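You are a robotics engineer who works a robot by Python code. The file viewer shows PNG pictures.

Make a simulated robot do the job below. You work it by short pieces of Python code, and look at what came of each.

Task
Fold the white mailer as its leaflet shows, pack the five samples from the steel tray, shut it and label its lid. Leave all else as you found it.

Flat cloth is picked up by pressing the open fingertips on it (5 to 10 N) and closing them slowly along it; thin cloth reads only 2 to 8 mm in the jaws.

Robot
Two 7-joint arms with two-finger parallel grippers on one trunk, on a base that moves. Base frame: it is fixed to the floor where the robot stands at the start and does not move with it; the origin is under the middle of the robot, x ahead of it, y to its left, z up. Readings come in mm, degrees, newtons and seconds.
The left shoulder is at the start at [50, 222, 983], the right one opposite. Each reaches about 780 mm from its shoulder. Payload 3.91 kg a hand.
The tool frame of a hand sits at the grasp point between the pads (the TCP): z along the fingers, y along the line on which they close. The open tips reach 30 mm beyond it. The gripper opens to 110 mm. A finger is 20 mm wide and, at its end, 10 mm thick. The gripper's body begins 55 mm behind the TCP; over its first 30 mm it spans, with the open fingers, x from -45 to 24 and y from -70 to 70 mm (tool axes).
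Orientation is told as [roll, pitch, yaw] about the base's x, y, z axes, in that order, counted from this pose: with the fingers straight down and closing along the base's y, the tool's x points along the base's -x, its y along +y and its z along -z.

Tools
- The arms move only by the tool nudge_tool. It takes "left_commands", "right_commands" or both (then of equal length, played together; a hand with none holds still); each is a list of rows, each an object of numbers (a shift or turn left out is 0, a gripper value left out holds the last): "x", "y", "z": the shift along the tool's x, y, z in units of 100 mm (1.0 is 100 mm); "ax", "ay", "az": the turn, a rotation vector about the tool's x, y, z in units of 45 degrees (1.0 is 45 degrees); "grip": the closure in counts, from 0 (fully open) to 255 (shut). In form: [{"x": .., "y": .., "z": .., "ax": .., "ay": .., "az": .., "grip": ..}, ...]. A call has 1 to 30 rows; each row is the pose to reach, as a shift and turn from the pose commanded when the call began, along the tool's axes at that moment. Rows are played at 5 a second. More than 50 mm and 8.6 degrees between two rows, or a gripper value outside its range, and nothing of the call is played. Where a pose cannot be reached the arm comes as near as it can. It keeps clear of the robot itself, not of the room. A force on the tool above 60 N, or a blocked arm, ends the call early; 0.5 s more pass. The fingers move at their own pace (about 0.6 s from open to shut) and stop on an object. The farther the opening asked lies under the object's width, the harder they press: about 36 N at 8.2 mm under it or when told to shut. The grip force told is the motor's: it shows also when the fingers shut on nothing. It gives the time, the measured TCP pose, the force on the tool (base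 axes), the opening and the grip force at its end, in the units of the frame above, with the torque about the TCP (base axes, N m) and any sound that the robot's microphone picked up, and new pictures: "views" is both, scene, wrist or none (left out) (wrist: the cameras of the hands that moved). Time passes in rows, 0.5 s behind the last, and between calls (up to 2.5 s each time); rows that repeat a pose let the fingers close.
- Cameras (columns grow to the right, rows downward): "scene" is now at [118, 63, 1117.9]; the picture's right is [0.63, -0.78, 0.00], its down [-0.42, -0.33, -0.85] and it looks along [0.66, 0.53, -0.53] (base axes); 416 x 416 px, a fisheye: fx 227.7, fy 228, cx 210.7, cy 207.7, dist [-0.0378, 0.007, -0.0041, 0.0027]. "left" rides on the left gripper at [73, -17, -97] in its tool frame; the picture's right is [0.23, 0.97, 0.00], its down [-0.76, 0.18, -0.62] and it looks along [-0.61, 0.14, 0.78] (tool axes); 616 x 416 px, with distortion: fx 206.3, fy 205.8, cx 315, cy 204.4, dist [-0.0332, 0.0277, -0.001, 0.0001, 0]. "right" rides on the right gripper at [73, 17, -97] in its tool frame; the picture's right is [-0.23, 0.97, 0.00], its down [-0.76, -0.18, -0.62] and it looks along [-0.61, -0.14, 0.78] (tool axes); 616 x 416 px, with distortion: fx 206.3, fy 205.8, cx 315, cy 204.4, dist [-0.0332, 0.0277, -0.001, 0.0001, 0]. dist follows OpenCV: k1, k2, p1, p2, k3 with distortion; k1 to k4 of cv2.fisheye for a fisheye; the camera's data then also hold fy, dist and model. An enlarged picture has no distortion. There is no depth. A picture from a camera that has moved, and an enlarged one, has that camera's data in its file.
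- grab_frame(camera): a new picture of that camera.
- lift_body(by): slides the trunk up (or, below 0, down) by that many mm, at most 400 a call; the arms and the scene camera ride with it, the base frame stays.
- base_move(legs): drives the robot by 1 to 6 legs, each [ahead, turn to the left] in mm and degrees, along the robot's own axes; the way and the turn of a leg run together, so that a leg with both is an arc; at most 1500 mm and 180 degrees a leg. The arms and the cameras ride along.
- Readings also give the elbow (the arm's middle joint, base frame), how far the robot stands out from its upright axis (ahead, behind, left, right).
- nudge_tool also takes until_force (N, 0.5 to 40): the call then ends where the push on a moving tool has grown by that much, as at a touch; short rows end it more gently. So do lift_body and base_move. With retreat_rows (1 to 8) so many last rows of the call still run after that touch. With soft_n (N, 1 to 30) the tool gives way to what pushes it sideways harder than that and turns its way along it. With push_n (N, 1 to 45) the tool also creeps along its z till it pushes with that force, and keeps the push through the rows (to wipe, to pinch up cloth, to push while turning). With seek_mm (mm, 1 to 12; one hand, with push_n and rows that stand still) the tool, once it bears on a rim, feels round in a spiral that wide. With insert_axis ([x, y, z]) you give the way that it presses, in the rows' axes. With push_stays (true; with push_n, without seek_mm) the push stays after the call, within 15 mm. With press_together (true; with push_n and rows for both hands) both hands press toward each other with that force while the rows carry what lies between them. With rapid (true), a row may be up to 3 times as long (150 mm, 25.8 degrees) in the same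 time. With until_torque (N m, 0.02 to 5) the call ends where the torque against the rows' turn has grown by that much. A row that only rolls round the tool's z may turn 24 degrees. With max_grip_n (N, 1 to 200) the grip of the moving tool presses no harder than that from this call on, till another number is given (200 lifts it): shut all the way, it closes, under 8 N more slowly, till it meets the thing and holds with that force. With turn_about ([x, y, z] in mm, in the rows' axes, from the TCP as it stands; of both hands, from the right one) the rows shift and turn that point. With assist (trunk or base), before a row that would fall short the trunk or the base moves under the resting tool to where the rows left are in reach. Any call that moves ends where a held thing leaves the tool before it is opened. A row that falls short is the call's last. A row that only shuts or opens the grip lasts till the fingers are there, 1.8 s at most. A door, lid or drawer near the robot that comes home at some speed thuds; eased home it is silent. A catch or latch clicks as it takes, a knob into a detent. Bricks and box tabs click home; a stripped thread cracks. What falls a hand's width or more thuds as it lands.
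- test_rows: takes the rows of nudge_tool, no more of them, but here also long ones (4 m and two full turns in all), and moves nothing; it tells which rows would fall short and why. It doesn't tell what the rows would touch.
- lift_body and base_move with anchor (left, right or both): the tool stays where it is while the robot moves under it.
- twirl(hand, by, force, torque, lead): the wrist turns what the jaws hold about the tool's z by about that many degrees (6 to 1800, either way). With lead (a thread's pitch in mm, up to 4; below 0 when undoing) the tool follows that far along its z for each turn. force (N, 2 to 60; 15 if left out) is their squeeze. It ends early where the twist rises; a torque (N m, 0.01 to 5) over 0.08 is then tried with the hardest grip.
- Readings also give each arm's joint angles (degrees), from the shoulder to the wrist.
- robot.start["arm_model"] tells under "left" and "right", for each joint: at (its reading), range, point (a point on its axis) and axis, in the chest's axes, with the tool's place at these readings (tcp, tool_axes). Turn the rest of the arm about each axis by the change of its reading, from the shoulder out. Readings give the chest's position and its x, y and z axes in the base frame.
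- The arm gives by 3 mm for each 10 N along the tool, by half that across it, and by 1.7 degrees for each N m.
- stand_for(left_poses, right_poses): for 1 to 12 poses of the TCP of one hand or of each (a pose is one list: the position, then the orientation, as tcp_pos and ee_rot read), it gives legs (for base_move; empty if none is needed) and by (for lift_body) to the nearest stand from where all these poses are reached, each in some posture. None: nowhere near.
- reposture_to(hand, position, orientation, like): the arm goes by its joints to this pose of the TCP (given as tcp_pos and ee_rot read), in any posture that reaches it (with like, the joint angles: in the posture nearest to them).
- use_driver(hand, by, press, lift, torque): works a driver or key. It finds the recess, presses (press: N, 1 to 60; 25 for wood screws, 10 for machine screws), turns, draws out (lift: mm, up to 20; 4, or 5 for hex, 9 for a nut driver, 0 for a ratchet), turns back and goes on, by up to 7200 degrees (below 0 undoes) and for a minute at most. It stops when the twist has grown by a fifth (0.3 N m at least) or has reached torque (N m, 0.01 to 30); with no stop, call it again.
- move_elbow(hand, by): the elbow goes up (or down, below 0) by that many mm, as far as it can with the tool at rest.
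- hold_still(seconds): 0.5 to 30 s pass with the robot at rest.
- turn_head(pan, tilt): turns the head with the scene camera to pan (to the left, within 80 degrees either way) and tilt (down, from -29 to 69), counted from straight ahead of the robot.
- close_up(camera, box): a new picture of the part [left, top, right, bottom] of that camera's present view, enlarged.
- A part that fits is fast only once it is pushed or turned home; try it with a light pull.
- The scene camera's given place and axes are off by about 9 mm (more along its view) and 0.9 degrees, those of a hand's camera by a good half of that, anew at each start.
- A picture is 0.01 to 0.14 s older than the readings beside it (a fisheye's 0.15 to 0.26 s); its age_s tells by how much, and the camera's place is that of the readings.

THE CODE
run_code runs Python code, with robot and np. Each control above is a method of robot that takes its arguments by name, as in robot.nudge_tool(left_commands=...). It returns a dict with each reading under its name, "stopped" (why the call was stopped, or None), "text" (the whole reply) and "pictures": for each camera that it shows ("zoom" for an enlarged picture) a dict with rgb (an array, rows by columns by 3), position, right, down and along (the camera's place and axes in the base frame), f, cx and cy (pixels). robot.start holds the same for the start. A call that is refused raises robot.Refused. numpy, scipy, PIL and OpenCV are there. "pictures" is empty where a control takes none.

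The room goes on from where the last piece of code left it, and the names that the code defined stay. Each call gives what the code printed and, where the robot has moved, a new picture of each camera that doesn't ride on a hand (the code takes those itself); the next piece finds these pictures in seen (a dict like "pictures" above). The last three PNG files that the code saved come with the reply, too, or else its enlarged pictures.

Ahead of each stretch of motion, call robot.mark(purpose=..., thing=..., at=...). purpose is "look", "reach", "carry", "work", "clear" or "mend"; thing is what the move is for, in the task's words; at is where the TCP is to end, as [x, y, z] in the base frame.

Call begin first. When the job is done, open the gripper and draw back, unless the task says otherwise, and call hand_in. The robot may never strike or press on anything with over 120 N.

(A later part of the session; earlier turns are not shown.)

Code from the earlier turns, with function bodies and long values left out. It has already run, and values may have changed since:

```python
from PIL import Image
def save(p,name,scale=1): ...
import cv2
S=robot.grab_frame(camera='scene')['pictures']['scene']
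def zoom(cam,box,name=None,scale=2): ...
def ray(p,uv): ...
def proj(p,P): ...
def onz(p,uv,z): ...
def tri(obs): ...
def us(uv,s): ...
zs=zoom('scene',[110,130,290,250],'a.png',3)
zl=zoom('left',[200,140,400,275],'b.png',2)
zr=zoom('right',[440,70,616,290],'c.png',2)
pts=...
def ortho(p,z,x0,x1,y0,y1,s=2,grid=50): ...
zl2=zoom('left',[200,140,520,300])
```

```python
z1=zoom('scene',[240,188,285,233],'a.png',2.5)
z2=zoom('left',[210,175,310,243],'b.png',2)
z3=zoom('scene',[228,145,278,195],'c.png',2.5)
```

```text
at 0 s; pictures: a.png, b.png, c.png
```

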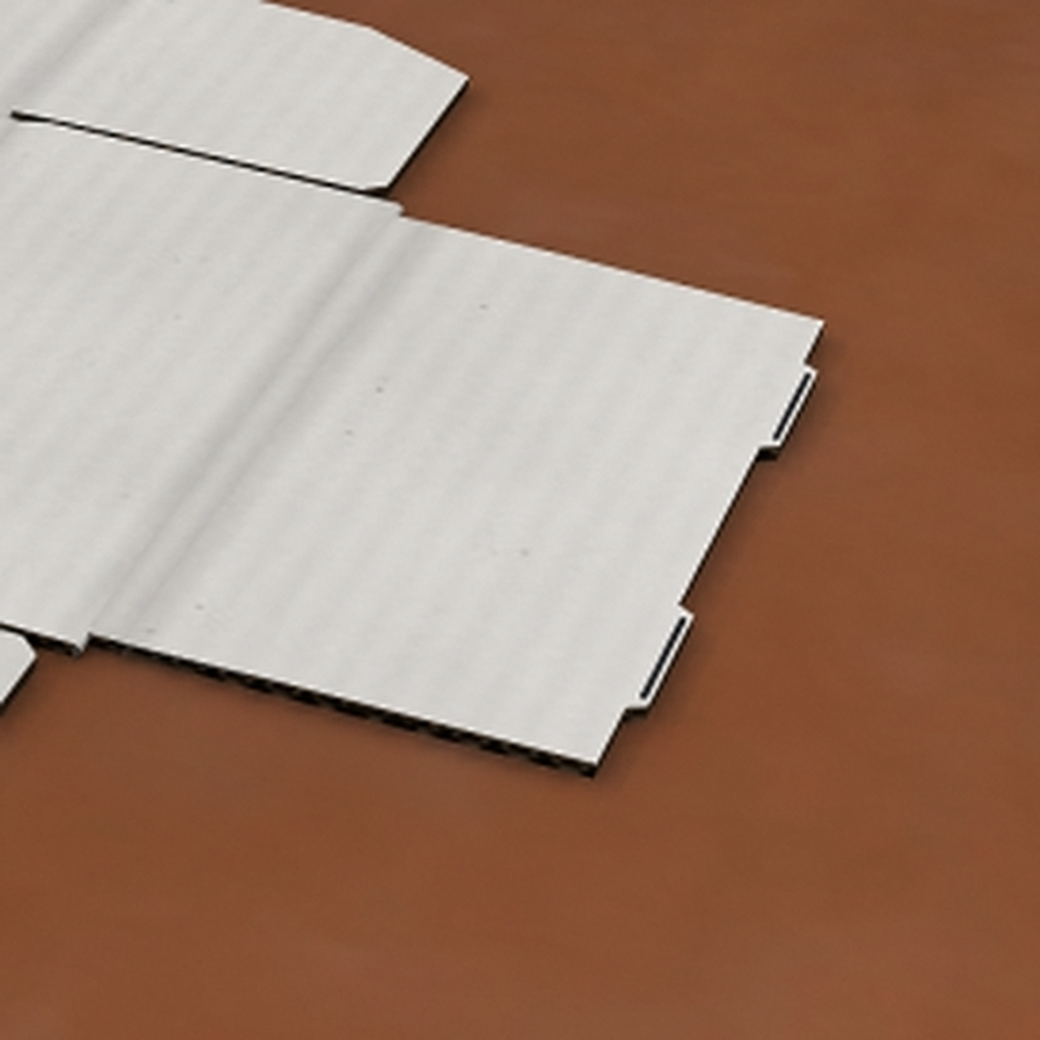

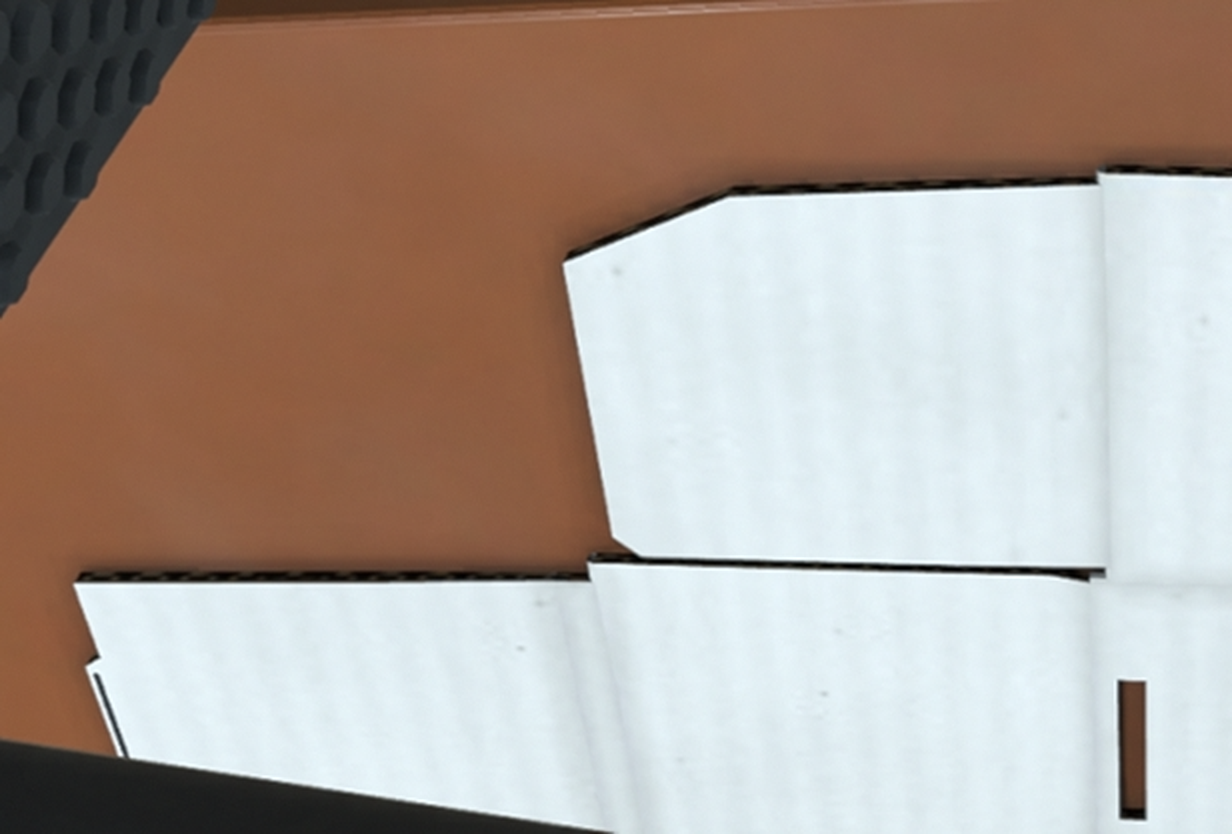

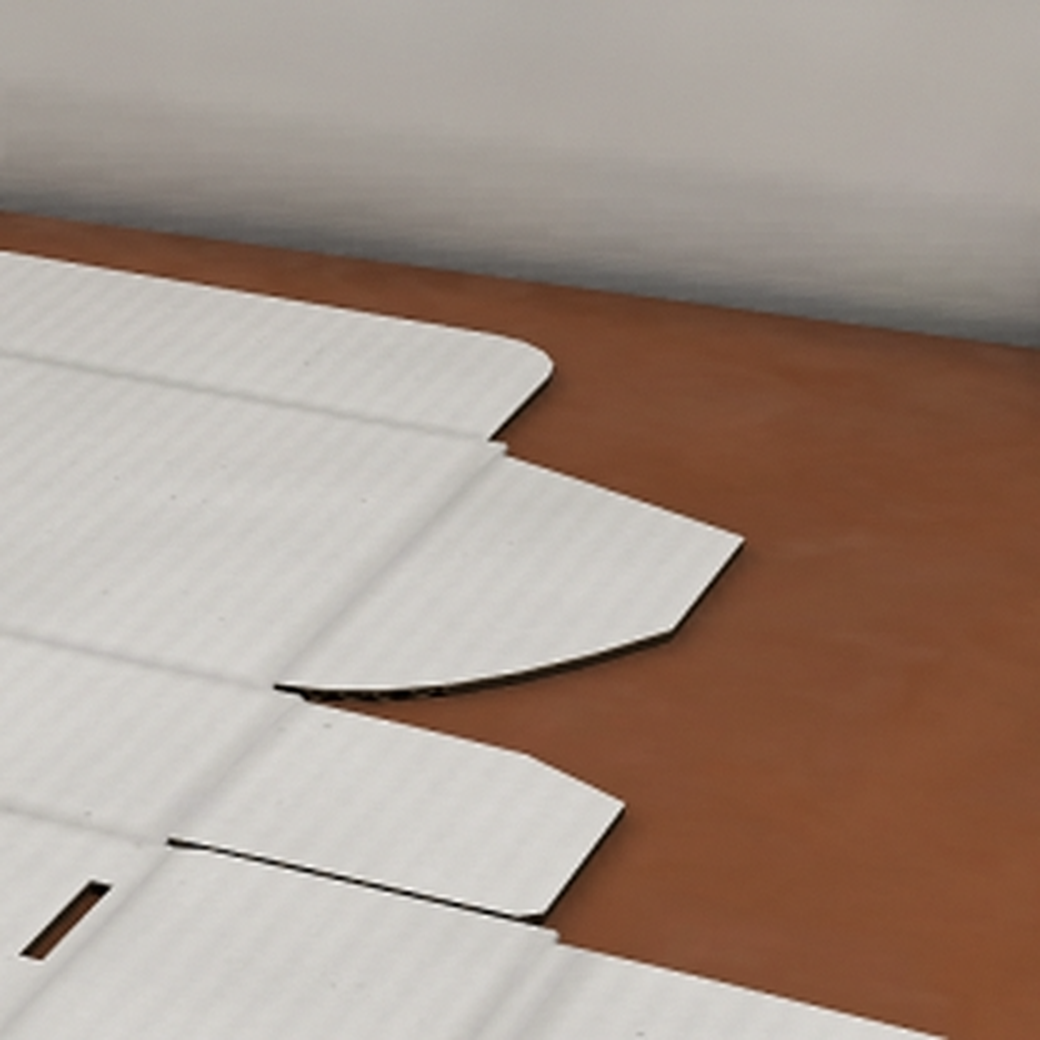

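```python
def uv15(P):
    P=np.atleast_2d(P); a=np.radians(15); return np.stack([P[:,0]*np.cos(a)+P[:,1]*np.sin(a),-P[:,0]*np.sin(a)+P[:,1]*np.cos(a)],1)
for n,px,z in [('legL1',(437,942),0),('legL2',(400,925),0),('legR1',(985,1110),0),('legR2',(1025,1115),0),('legback',(563,762),0),('wheel',(612,1175),120),('wheel2',(680,1218),120),('tabcornerL',(272,600),760),('edge',(700,733),760),('edge',(1240,838),760),('greencorner',(37,522),760),('books',(105,520),760),('books2',(245,447),760),('leaf2',(420,465),760),('leafL',(880,543),760),('back',(800,470),760),('disp',(1152,680),760)]:
    P=onz(S,us(px,3),z); print(n,P[0],uv15(P)[0])
```

```text
legL1 [389.5 758.4   0. ] [572.5 631.7]
legL2 [361.6 841.5   0. ] [567.1 719.2]
legR1 [ 676.7 -248.4    0. ] [ 589.4 -415.1]
legR2 [ 697.9 -327.5    0. ] [ 589.3 -497. ]
legback [919.9 922.6   0. ] [1127.4  653.1]
wheel [244.1 201.5 120. ] [288.  131.5]
wheel2 [246.4  87.1 120. ] [260.6  20.4]
tabcornerL [334.9 782.4 760. ] [526.  669.1]
edge [467.3 276.7 760. ] [523.  146.4]
edge [ 619.7 -204.8  760. ] [ 545.5 -358.2]
greencorner [  68.3 1691.9  760. ] [ 503.9 1616.6]
books [ 216.5 1437.1  760. ] [ 581.1 1332.1]
books2 [ 591.9 1559.9  760. ] [ 975.5 1353.5]
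leaf2 [ 727.5 1023.4  760. ] [967.6 800.2]
leafL [914.1 294.  760. ] [959.1  47.4]
back [1098.   503.4  760. ] [1190.9  202. ]
disp [826.2 -92.3 760. ] [ 774.1 -303. ]
at 0 s; pictures: none, as the robot has not moved
```

```python
from scipy.optimize import least_squares
def simlegs(legs,st=(0,0,0)):
    x,y,h=st; h=np.radians(h)
    for d,t in legs:
        t=np.radians(t)
        c=d if abs(t)<1e-6 else d*np.sin(t/2)/(t/2)
        x+=c*np.cos(h+t/2); y+=c*np.sin(h+t/2); h+=t
    return np.array([x,y,np.degrees(h)])
f=lambda q: simlegs([[80,q[0]],[q[1],0],[80,11-q[0]]])[:2]-[178,392]
q=least_squares(f,[75,300]).x; legs=[[80,float(q[0])],[float(q[1]),0],[80,float(11-q[0])]]; print(legs)
robot.mark(purpose='reach',thing='white mailer',at=[520,500,950])
r=robot.base_move(legs=legs); print(r['text'])
r=robot.lift_body(by=90)
r=robot.turn_head(pan=-12,tilt=42); print(r['text'])
S=r['pictures']['scene']; save(S,'s.png',3)
```

```text
[[80, 77.32193949685013], [300.37955594019286, 0], [80, -66.32193949685013]]
clock: 8.4
left_tcp_pos: [423.3, 852.2, 945.6]
left_ee_rot: [0.0, 0.0, 12.5]
left_contact_force: [0.1, 0.7, -0.6]
left_moment: [0.04, -0.01, 0.01]
left_gripper_width: 109.8
left_grip_force: 0.1
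left_joint angles: [-3.7, 115.1, 16.7, 109.2, 117.7, -92.8, 24.5]
left_elbow: [140.5, 896.3, 1111.2]
right_tcp_pos: [557.3, 517.5, 948.5]
right_ee_rot: [0.0, 0.0, 12.5]
right_contact_force: [-0.1, 0.3, 0.9]
right_moment: [0.0, -0.01, 0.02]
right_gripper_width: 110.4
right_grip_force: 0.1
right_joint angles: [101.6, 6.4, -74.4, 84.3, -79.7, 107.7, -98.9]
right_elbow: [552.8, 245.5, 1047.0]
trunk travel left (down, up): [-225.0, 257.0]
robot x, y, heading: [172.2, 398.2, 12.3]
stands out: [447.0, 293.0, 561.0, 298.0]
chest position: [169.6, 400.4, 982.6]
chest axes: [[0.9761, 0.2172, 0.0001], [-0.2172, 0.9761, -0.0002], [-0.0001, 0.0002, 1.0]]
head pan, tilt: [38.9, 32.2]
clock: 11.7
left_tcp_pos: [423.9, 852.3, 1035.4]
left_ee_rot: [0.0, 0.0, 12.5]
left_contact_force: [-0.9, 0.7, 1.1]
left_moment: [0.0, 0.0, -0.03]
left_gripper_width: 109.8
left_grip_force: 0.1
left_joint angles: [-3.7, 114.9, 16.8, 109.3, 117.5, -92.8, 24.5]
left_elbow: [137.5, 896.3, 1203.9]
right_tcp_pos: [557.4, 517.5, 1039.3]
right_ee_rot: [0.0, 0.0, 12.4]
right_contact_force: [-0.1, 0.5, 0.0]
right_moment: [0.0, -0.02, -0.02]
right_gripper_width: 110.4
right_grip_force: 0.1
right_joint angles: [101.5, 6.4, -74.4, 84.4, -79.8, 107.6, -98.8]
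right_elbow: [555.6, 242.2, 1136.0]
trunk travel left (down, up): [-315.0, 167.0]
robot x, y, heading: [172.3, 398.2, 12.3]
stands out: [447.0, 293.0, 561.0, 298.0]
chest position: [169.8, 398.4, 1075.0]
chest axes: [[0.9762, 0.2169, 0.0], [-0.2169, 0.9762, 0.0], [0.0, 0.0, 1.0]]
head pan, tilt: [-12.0, 41.9]
at 12 s; pictures: scene, s.png
```

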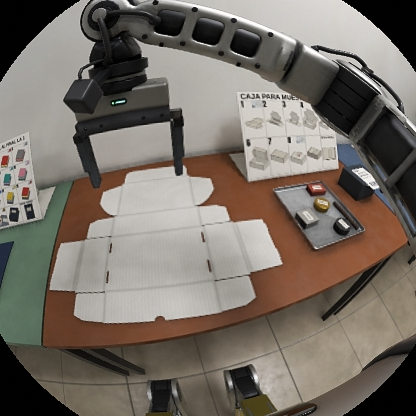

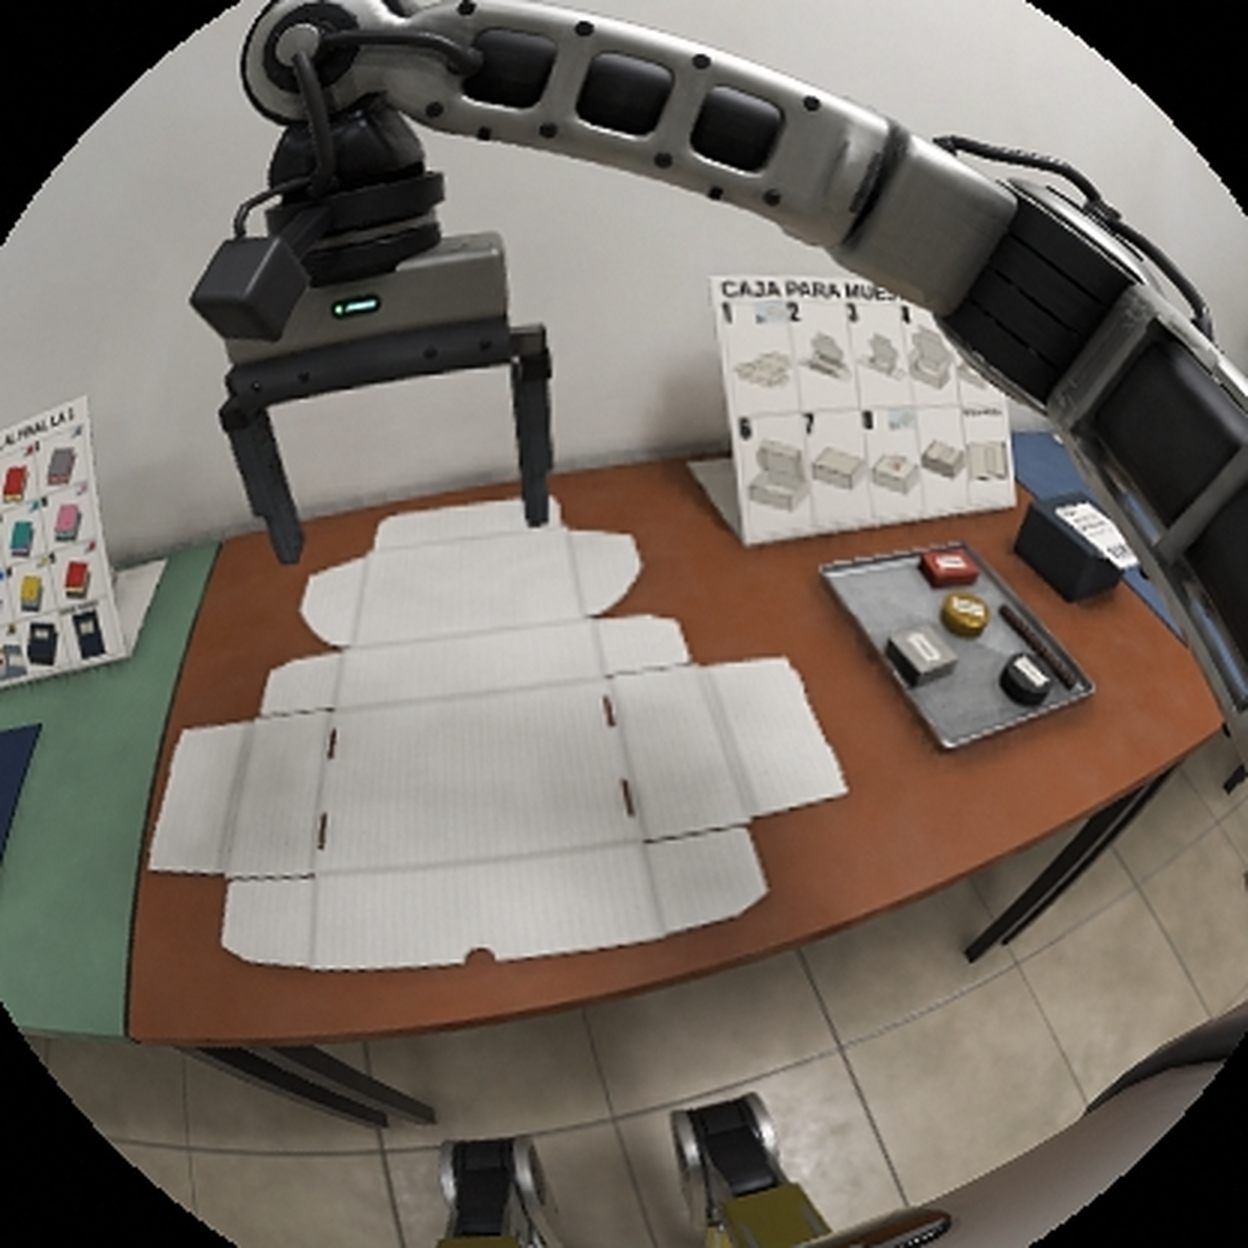

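```python
z1=zoom('scene',[278,92,328,142],'a.png',2.5)
z2=zoom('scene',[285,125,342,182],'b.png',2.5)
z3=zoom('scene',[333,155,388,210],'c.png',2.5)
```

```text
at 12 s; pictures: a.png, b.png, c.png
```

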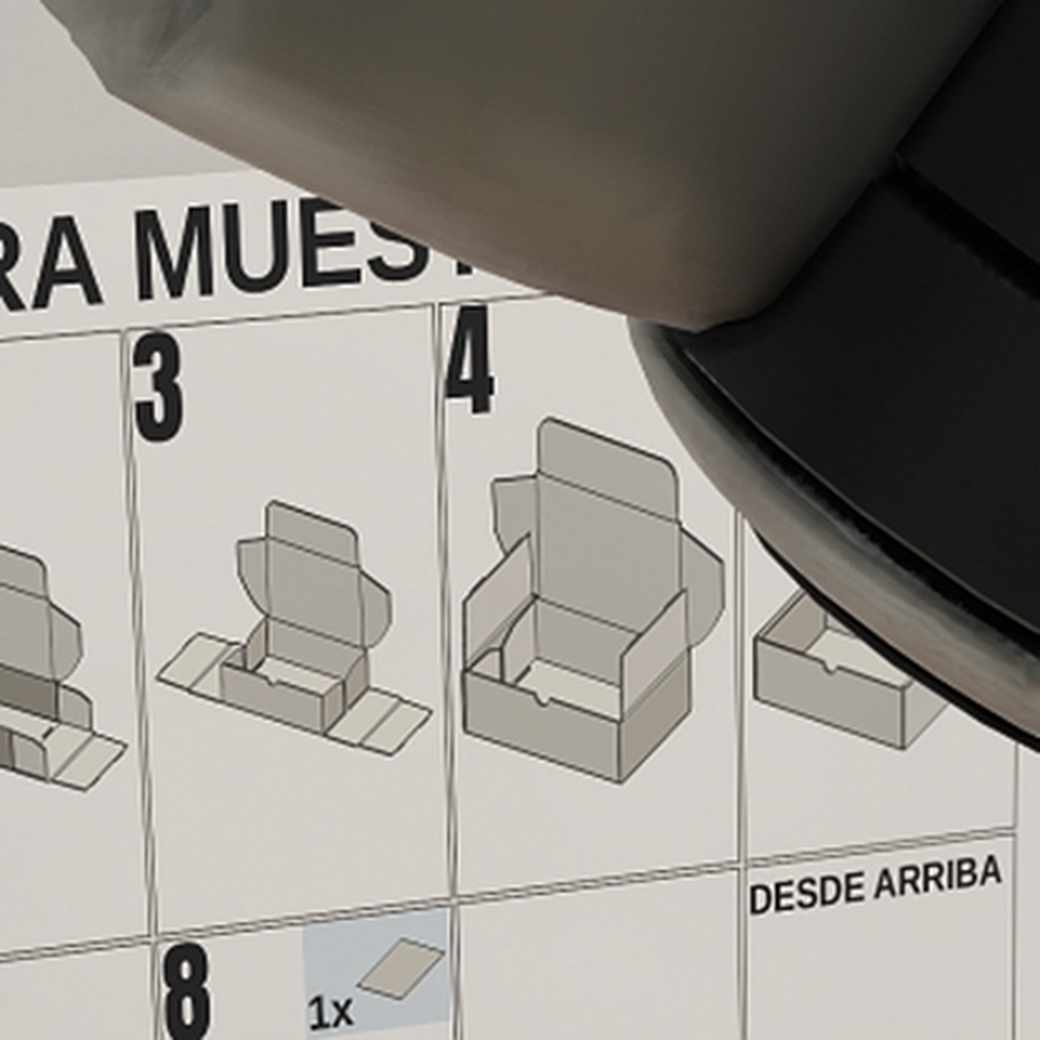

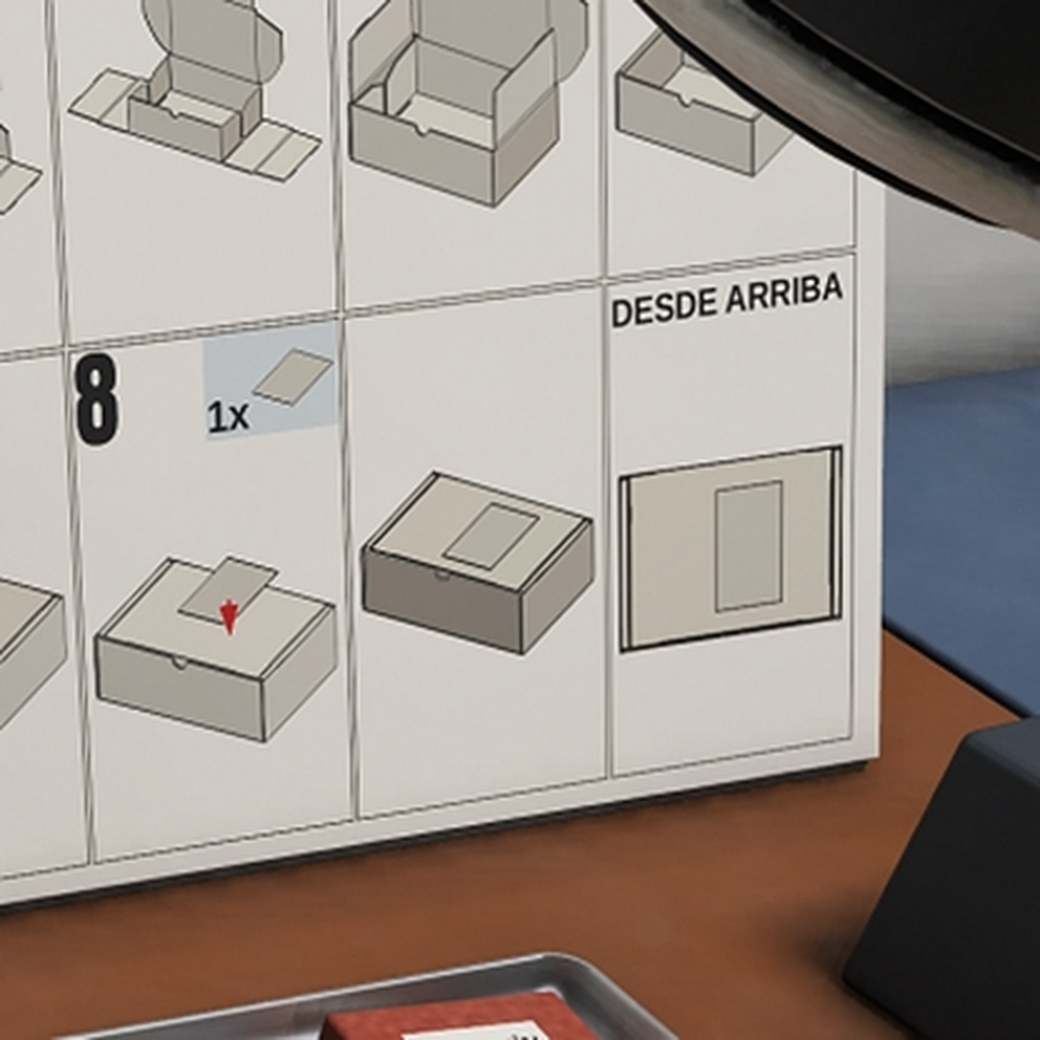

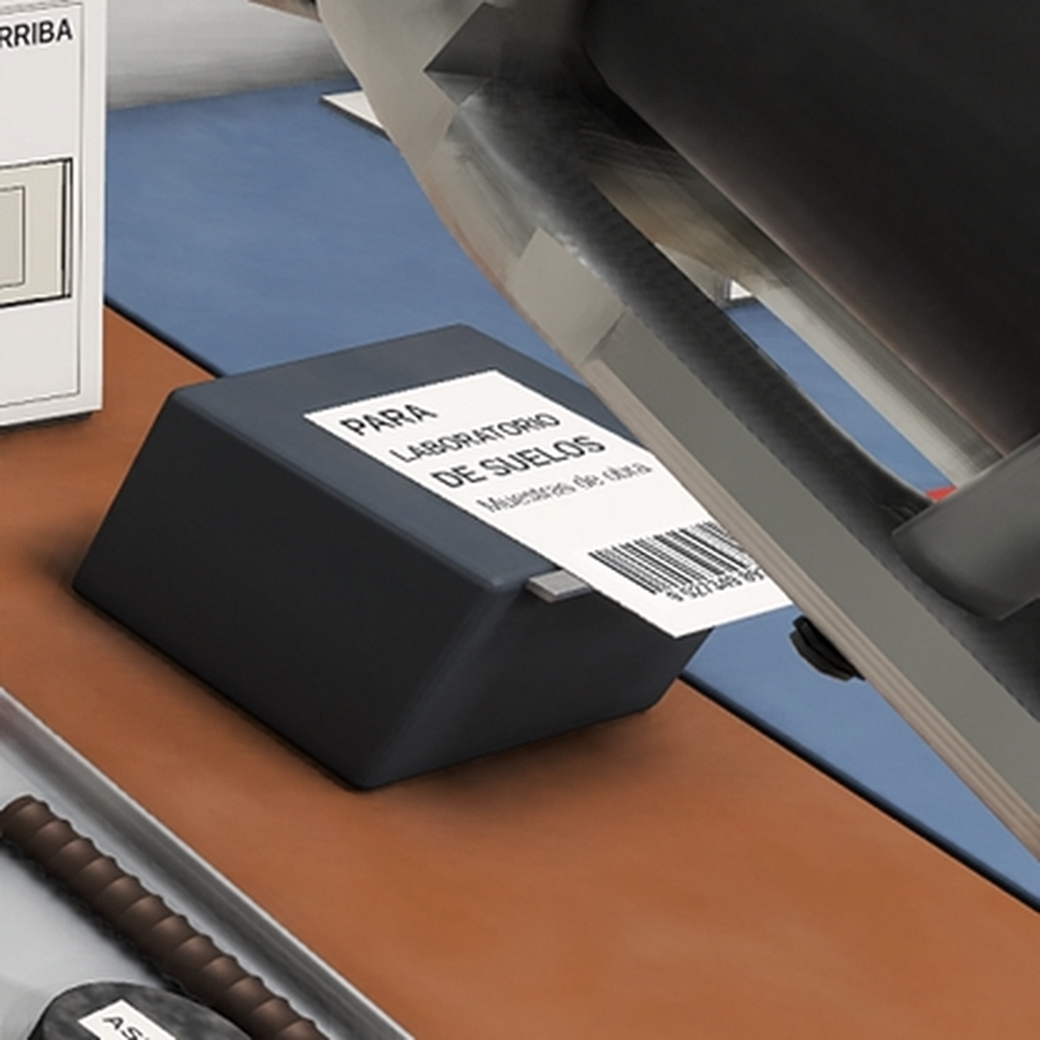

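```python
def mosaic(cam,boxes):
    return [zoom(cam,b) for b in boxes]
def ortho_m(ps,z,x0,x1,y0,y1,s=2,grid=50,T=None):
    xs=np.arange(x1,x0,-1/s); ys=np.arange(y1,y0,-1/s)
    X,Y=np.meshgrid(xs,ys,indexing='ij')
    P=np.stack([X,Y,np.full_like(X,z)],-1).reshape(-1,3)
    if T is not None: P=T(P)
    im=np.zeros(X.shape+(3,),np.uint8)
    for p in ps:
        uv=proj(p,P).reshape(X.shape+(2,)).astype(np.float32)
        h,w=p['rgb'].shape[:2]
        m=(uv[...,0]>1)&(uv[...,0]<w-2)&(uv[...,1]>1)&(uv[...,1]<h-2)
        a=cv2.remap(p['rgb'],uv[...,0],uv[...,1],cv2.INTER_CUBIC); im[m]=a[m]
    if grid:
        ov=im.copy()
        for x in range(int(np.ceil(x0/grid))*grid,int(x1),grid):
            r=int(round((x1-x)*s)); cv2.line(ov,(0,r),(im.shape[1],r),(0,120,255),1)
        for y in range(int(np.ceil(y0/grid))*grid,int(y1),grid):
            c=int(round((y1-y)*s)); cv2.line(ov,(c,0),(c,im.shape[0]),(0,120,255),1)
        im=cv2.addWeighted(im,.7,ov,.3,0)
        for x in range(int(np.ceil(x0/grid))*grid,int(x1),grid):
            cv2.putText(im,str(x),(2,int(round((x1-x)*s))-2),0,0.45,(0,0,255),1)
        for y in range(int(np.ceil(y0/grid))*grid,int(y1),grid):
            cv2.putText(im,str(y),(int(round((y1-y)*s))+2,12),0,0.45,(0,0,255),1)
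    return im
M1=mosaic('scene',[[40,130,300,390]]+[[x,y,x+90,y+90] for x in (40,120,200) for y in (155,240)])
Image.fromarray(ortho_m(M1,760,380,1030,200,880,s=1.8)).save('a.png')
R1=robot.grab_frame(camera='right')['pictures']['right']; save(R1,'r.png',2)
L1=robot.grab_frame(camera='left')['pictures']['left']; save(L1,'l.png',2)
print({k:v for k,v in S.items() if k!='rgb'})
```

```text
{'position': array([ 302.3,  409.7, 1192.3]), 'right': array([ 0., -1.,  0.]), 'down': array([-0.7, -0. , -0.7]), 'along': array([ 0.7,  0. , -0.7]), 'f': 227.7, 'cx': 210.7, 'cy': 207.7, 'fy': 228.0, 'dist': array([-0.,  0., -0.,  0.]), 'model': 'fisheye', 'age_s': 0.249}
at 12 s; pictures: a.png, r.png, l.png
```

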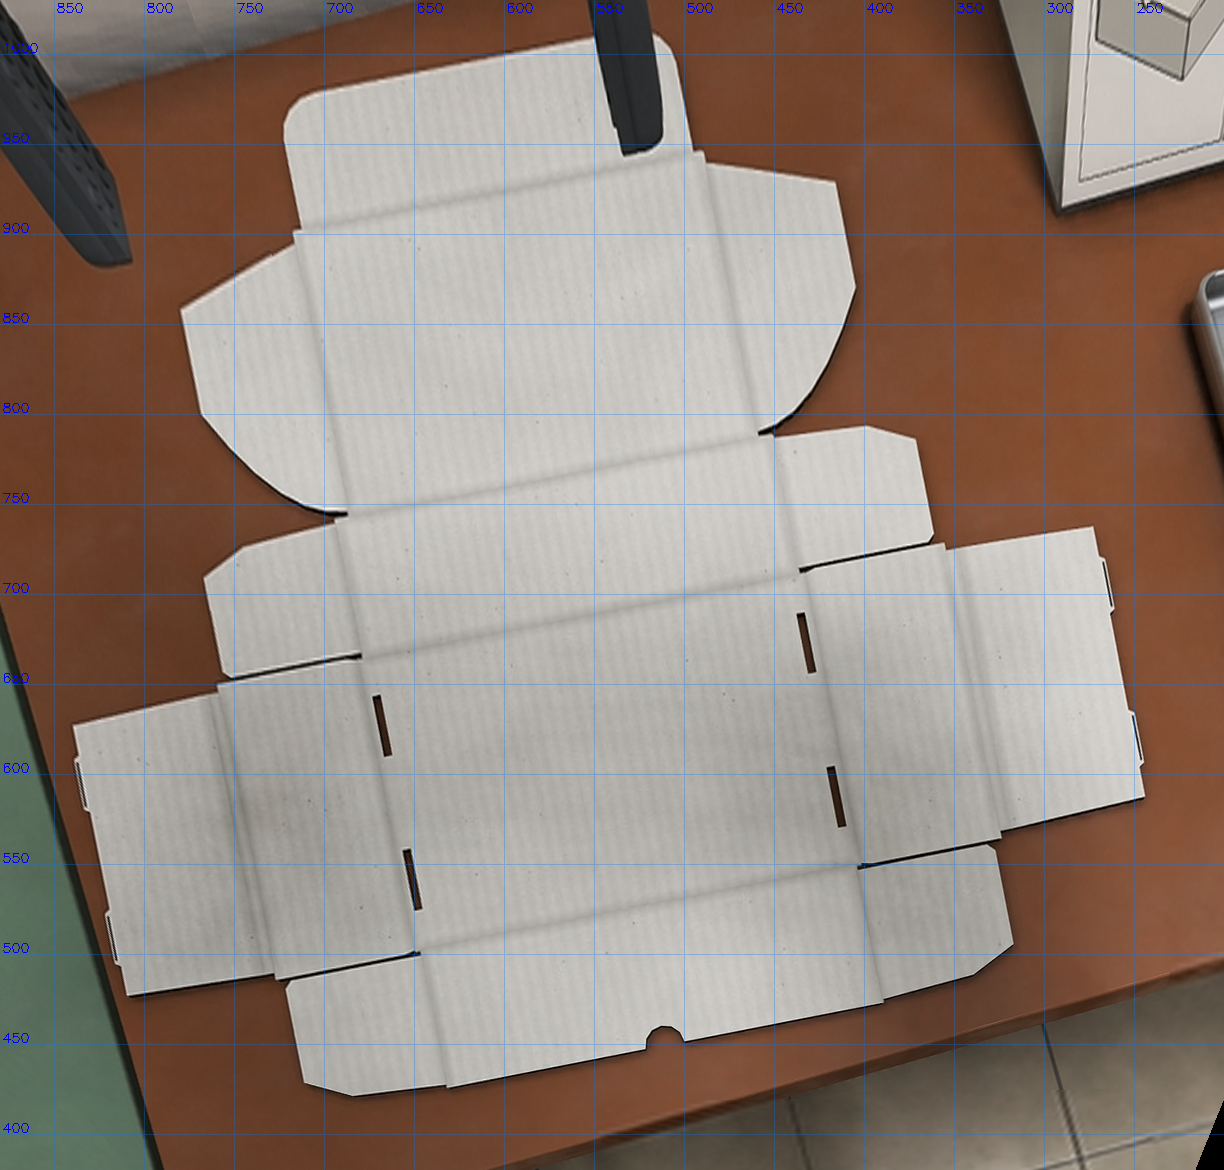

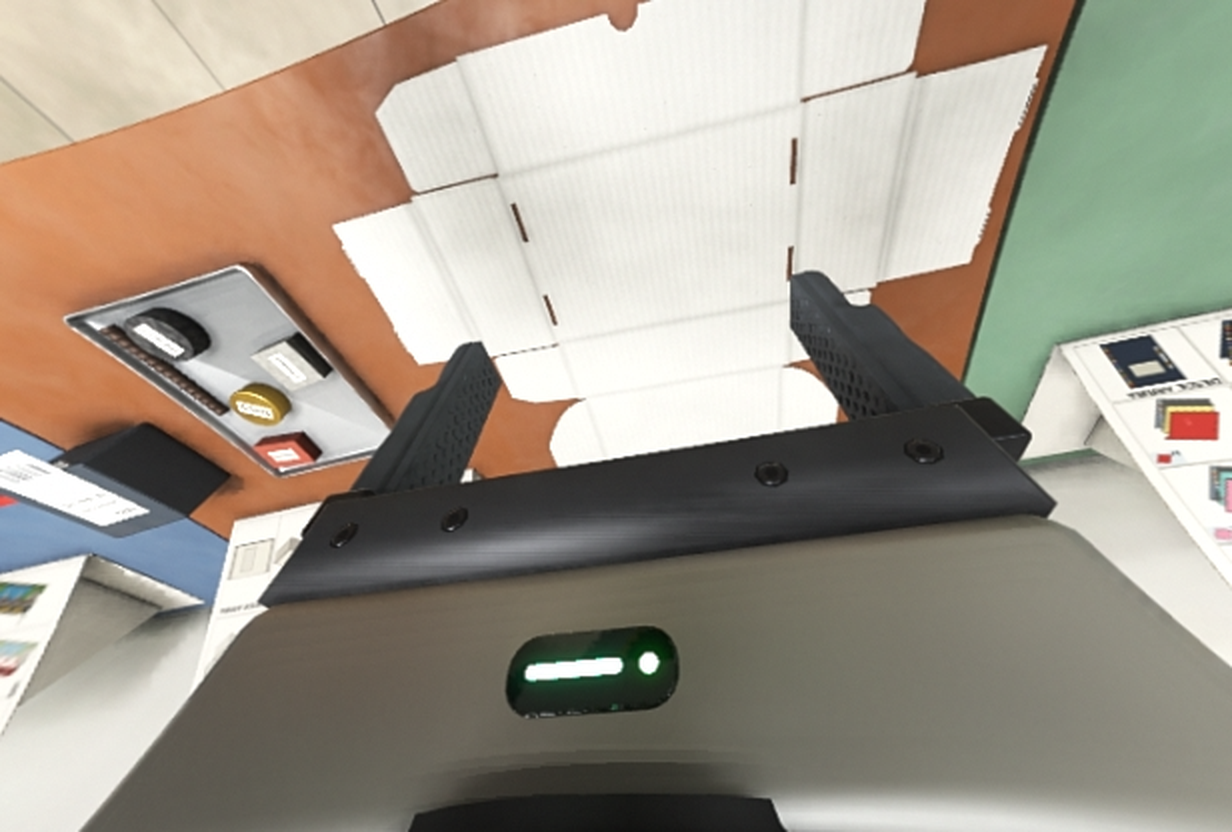

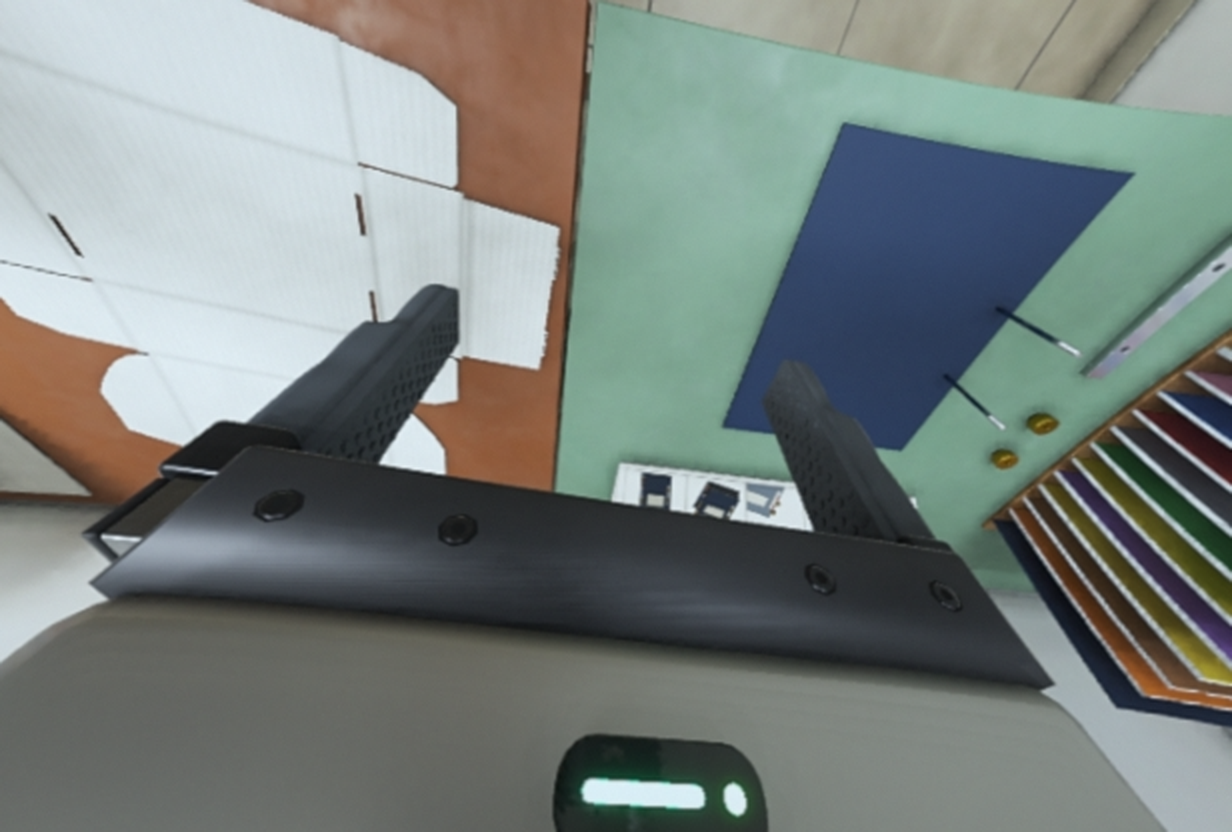

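```python
zf1=zoom('scene',[75,150,120,195],'a.png',2.5)
zf2=zoom('scene',[155,135,200,180],'b.png',2.5)
zf3=zoom('right',[370,125,480,215],'c.png',2)
MR1=mosaic('right',[[150,0,530,240],[150,10,330,130],[290,0,530,160],[170,110,330,240]])
ML1=mosaic('left',[[0,0,300,240],[130,10,300,140],[130,100,300,230]])
```

```text
at 12 s; pictures: a.png, b.png, c.png
```

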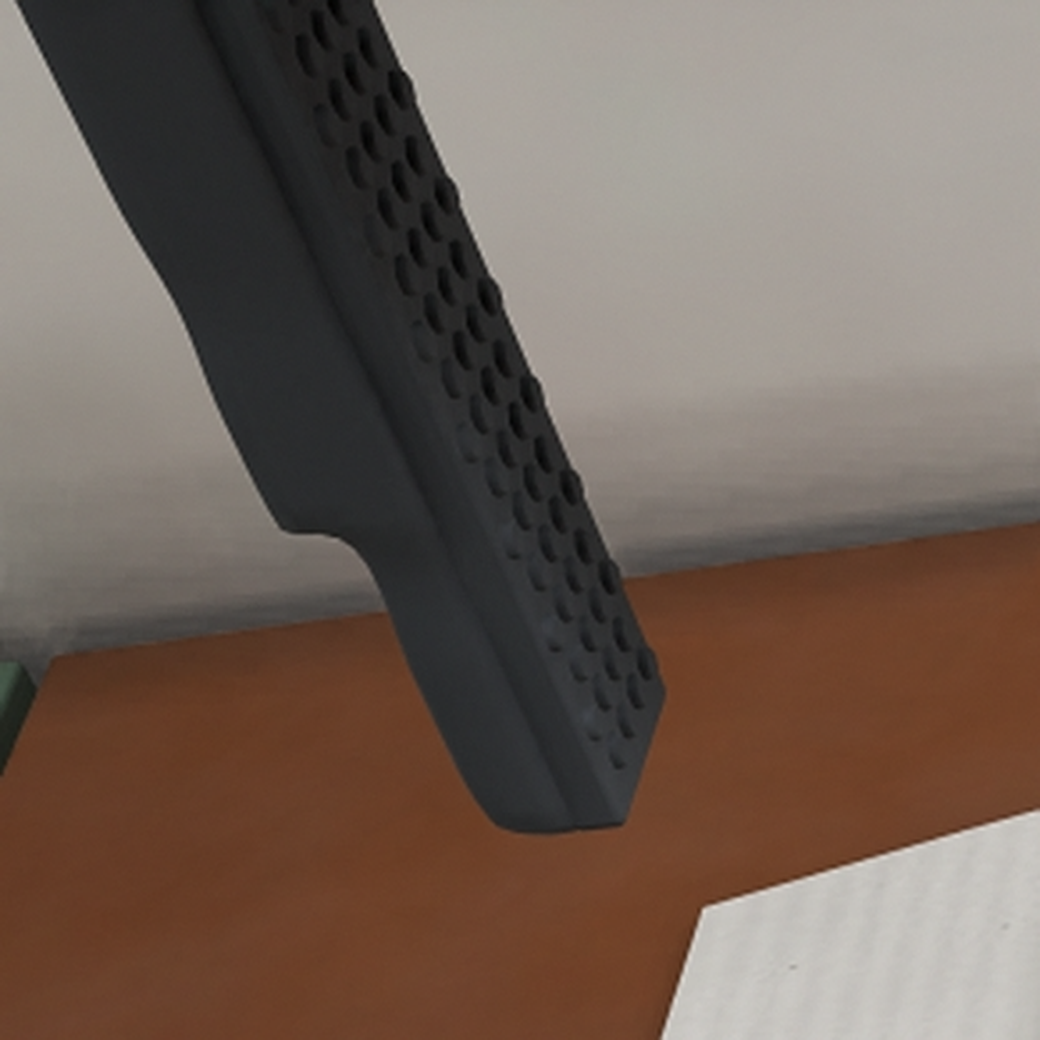

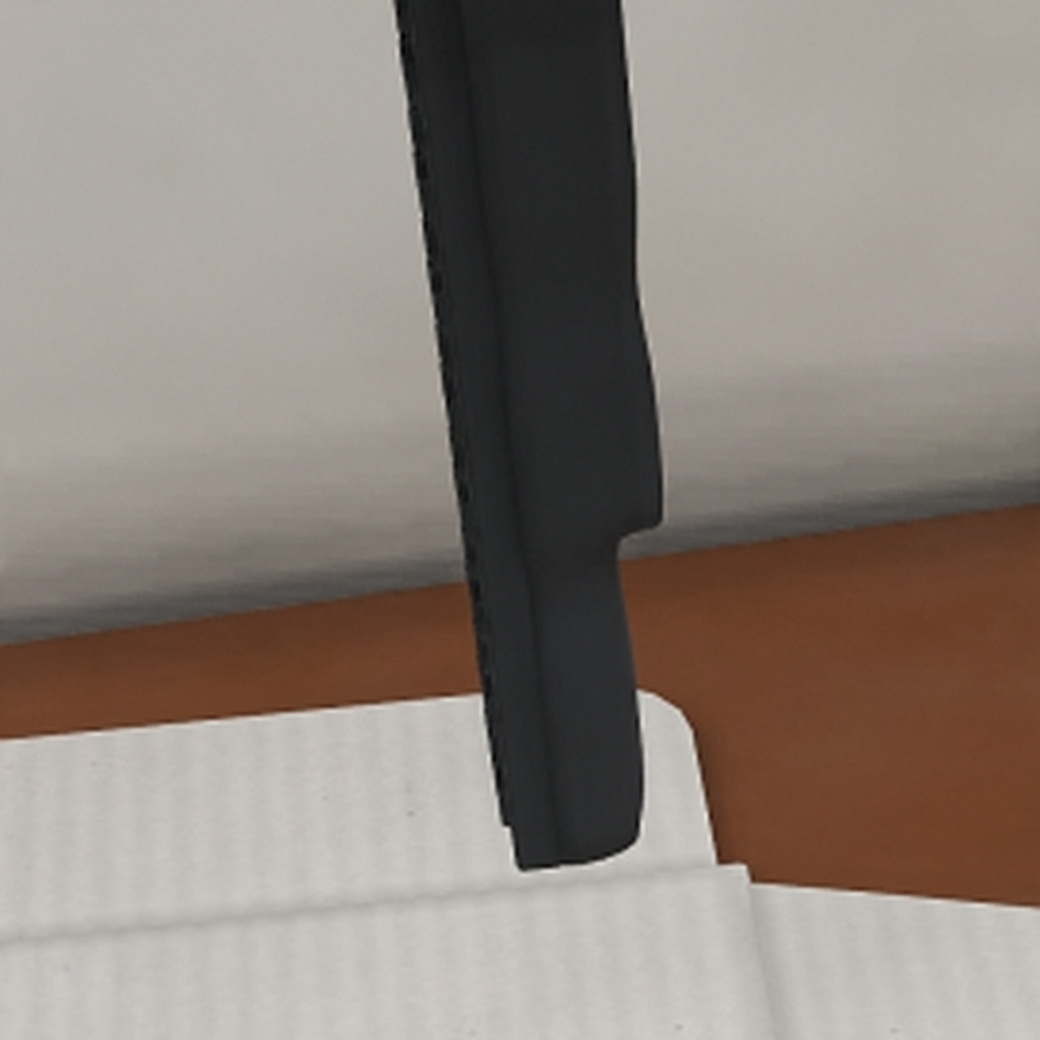

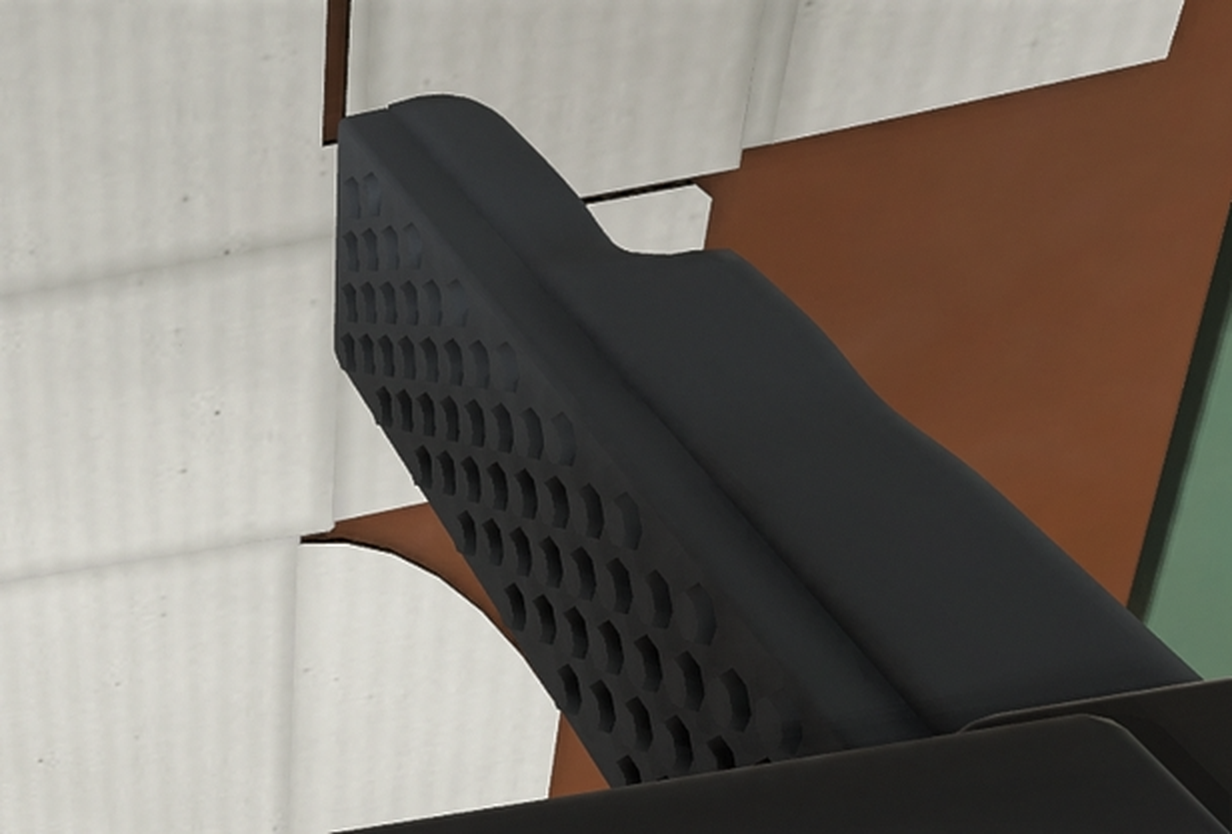

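```python
from scipy.spatial.transform import Rotation as Rot
R0=np.diag([-1.,1,-1])
def rpy2R(e): return Rot.from_euler('xyz',e,degrees=True).as_matrix()@R0
def R2rpy(R): return Rot.from_matrix(R@R0.T).as_euler('xyz',degrees=True)
st=r
# features in the top view of M1 (pixels of a.png, 1.8 px/mm)
fo={'FRc':(1013,944),'FRch':(974,974),'FR':(883,1002),'FL':(447,1086),'FLch':(352,1095),'FLc':(304,1082),'ILf':(127,995),'ILb':(73,725),'IRf':(1144,797),'IRb':(1093,527),
'sRf':(836,797),'sRb':(806,643),'sLf':(412,880),'sLb':(382,726),'BRc':(916,439),'BLc':(204,577),'WR':(835,182),'WL':(181,311),'WR2':(855,288),'notch':(664,1030),'OR':(1000,837),'OL':(276,978),'cFL':(420,954),'cFR':(858,867),'cBR':(800,570),'cBL':(361,656)}
F0={k:np.array([1030-v[1]/1.8,880-v[0]/1.8,760.]) for k,v in fo.items()}
def patch(ps,c,z,h,s=4):
    return cv2.cvtColor(ortho_m(ps,z,c[0]-h,c[0]+h,c[1]-h,c[1]+h,s=s,grid=0),cv2.COLOR_RGB2BGR)[...,0].astype(np.float32)
views={'S0':('scene',[zs],760),'L0':('left',[zl2,zl],753),'R0':('right',[zr],750),'R1':('right',MR1,752),'L1':('left',ML1,753)}
obs=[]
for k,c in F0.items():
    T=patch(M1,c,760,9)
    obs.append(('scene',M1[0],k,c))
    out=[]
    for vn,(cam,ps,z) in views.items():
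        I=patch(ps,c,z,27)
        if (I==0).mean()>0.3: continue
        m=cv2.matchTemplate(I,T,cv2.TM_CCOEFF_NORMED); _,mx,_,loc=cv2.minMaxLoc(m)
        d=np.array([18-loc[1]/4,18-loc[0]/4])
        if mx>0.85:
            obs.append((cam,ps[0],k,np.array([c[0]+d[0],c[1]+d[1],z]))); out.append((vn,tuple(d),round(mx,2)))
    print(k,[(a,float(b[0]),float(b[1])) for a,b,_ in out])
```

```text
FRc [('S0', 1.5, 3.5), ('L0', -2.0, -0.75), ('R0', -7.5, -1.25), ('R1', -8.5, 7.5)]
FRch [('S0', 1.25, 3.75), ('L0', -2.25, -0.5), ('R0', -7.0, -1.75), ('R1', -8.0, 7.0)]
FR [('S0', 1.5, 2.75), ('L0', -2.25, -0.75), ('R0', -6.5, -2.75), ('R1', -7.5, 5.75)]
FL [('S0', 1.25, 5.25), ('L0', -2.75, 0.5), ('L1', -4.25, 1.0)]
FLch [('S0', 1.25, 7.25), ('L0', -2.75, 1.5), ('L1', -4.5, 0.0)]
FLc [('S0', 1.25, 7.5), ('L0', -2.75, 2.0), ('L1', -4.5, -0.25)]
ILf [('S0', 2.0, 9.5), ('L0', -2.25, 4.0), ('R1', -7.5, -4.5), ('L1', -5.0, -0.5)]
ILb [('S0', 4.0, 11.0), ('L0', -15.5, 4.5), ('R1', -12.0, -7.0), ('L1', -5.25, -0.75)]
IRf [('S0', 1.75, 3.5), ('L0', -2.0, -0.5), ('R1', -11.0, 10.0)]
IRb [('S0', 3.5, 4.75), ('R1', -16.5, 10.0)]
sRf [('S0', -3.75, 3.5), ('L0', 3.25, 1.0), ('R0', -14.0, -4.5), ('R1', -7.25, 5.75), ('L1', -6.25, 3.75)]
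sRb [('S0', -2.5, 4.25), ('R0', -16.75, -5.75), ('R1', -10.25, 5.25), ('L1', -12.75, 2.5)]
sLf [('S0', 2.75, 7.25), ('R1', -10.0, -1.5), ('L1', 1.0, 1.5)]
sLb [('R1', -12.25, -2.25), ('L1', -8.0, -0.25)]
BRc [('S0', 4.0, 5.75), ('R1', -18.0, 6.75), ('L1', -7.5, 4.5)]
BLc [('L1', -6.0, -0.75)]
WR [('S0', 5.5, 7.0), ('L1', -9.25, 3.5)]
WL [('S0', 6.25, 11.25)]
WR2 [('S0', 4.25, 6.5), ('R1', -18.0, 6.0), ('L1', -8.75, 3.75)]
notch [('S0', 1.25, 4.75), ('L0', -2.25, 0.0), ('R1', -7.25, 2.5)]
OR [('S0', 1.75, 3.25), ('L0', -1.75, -0.75), ('R0', -9.5, -2.5), ('R1', -10.25, 7.5)]
OL [('S0', 2.0, 7.75), ('L0', -2.25, 2.5), ('R1', -7.75, -2.75), ('L1', -5.0, 0.0)]
cFL [('R1', -8.0, -1.25), ('L1', -4.75, 0.75)]
cFR [('S0', 2.0, 3.75), ('L0', -1.75, -0.25), ('R0', -8.5, -3.75), ('R1', -9.75, 5.5)]
cBR [('R0', -14.0, -6.0), ('R1', -15.25, 4.5), ('L1', -6.75, 4.0)]
cBL []
at 12 s; pictures: none, as the robot has not moved
```

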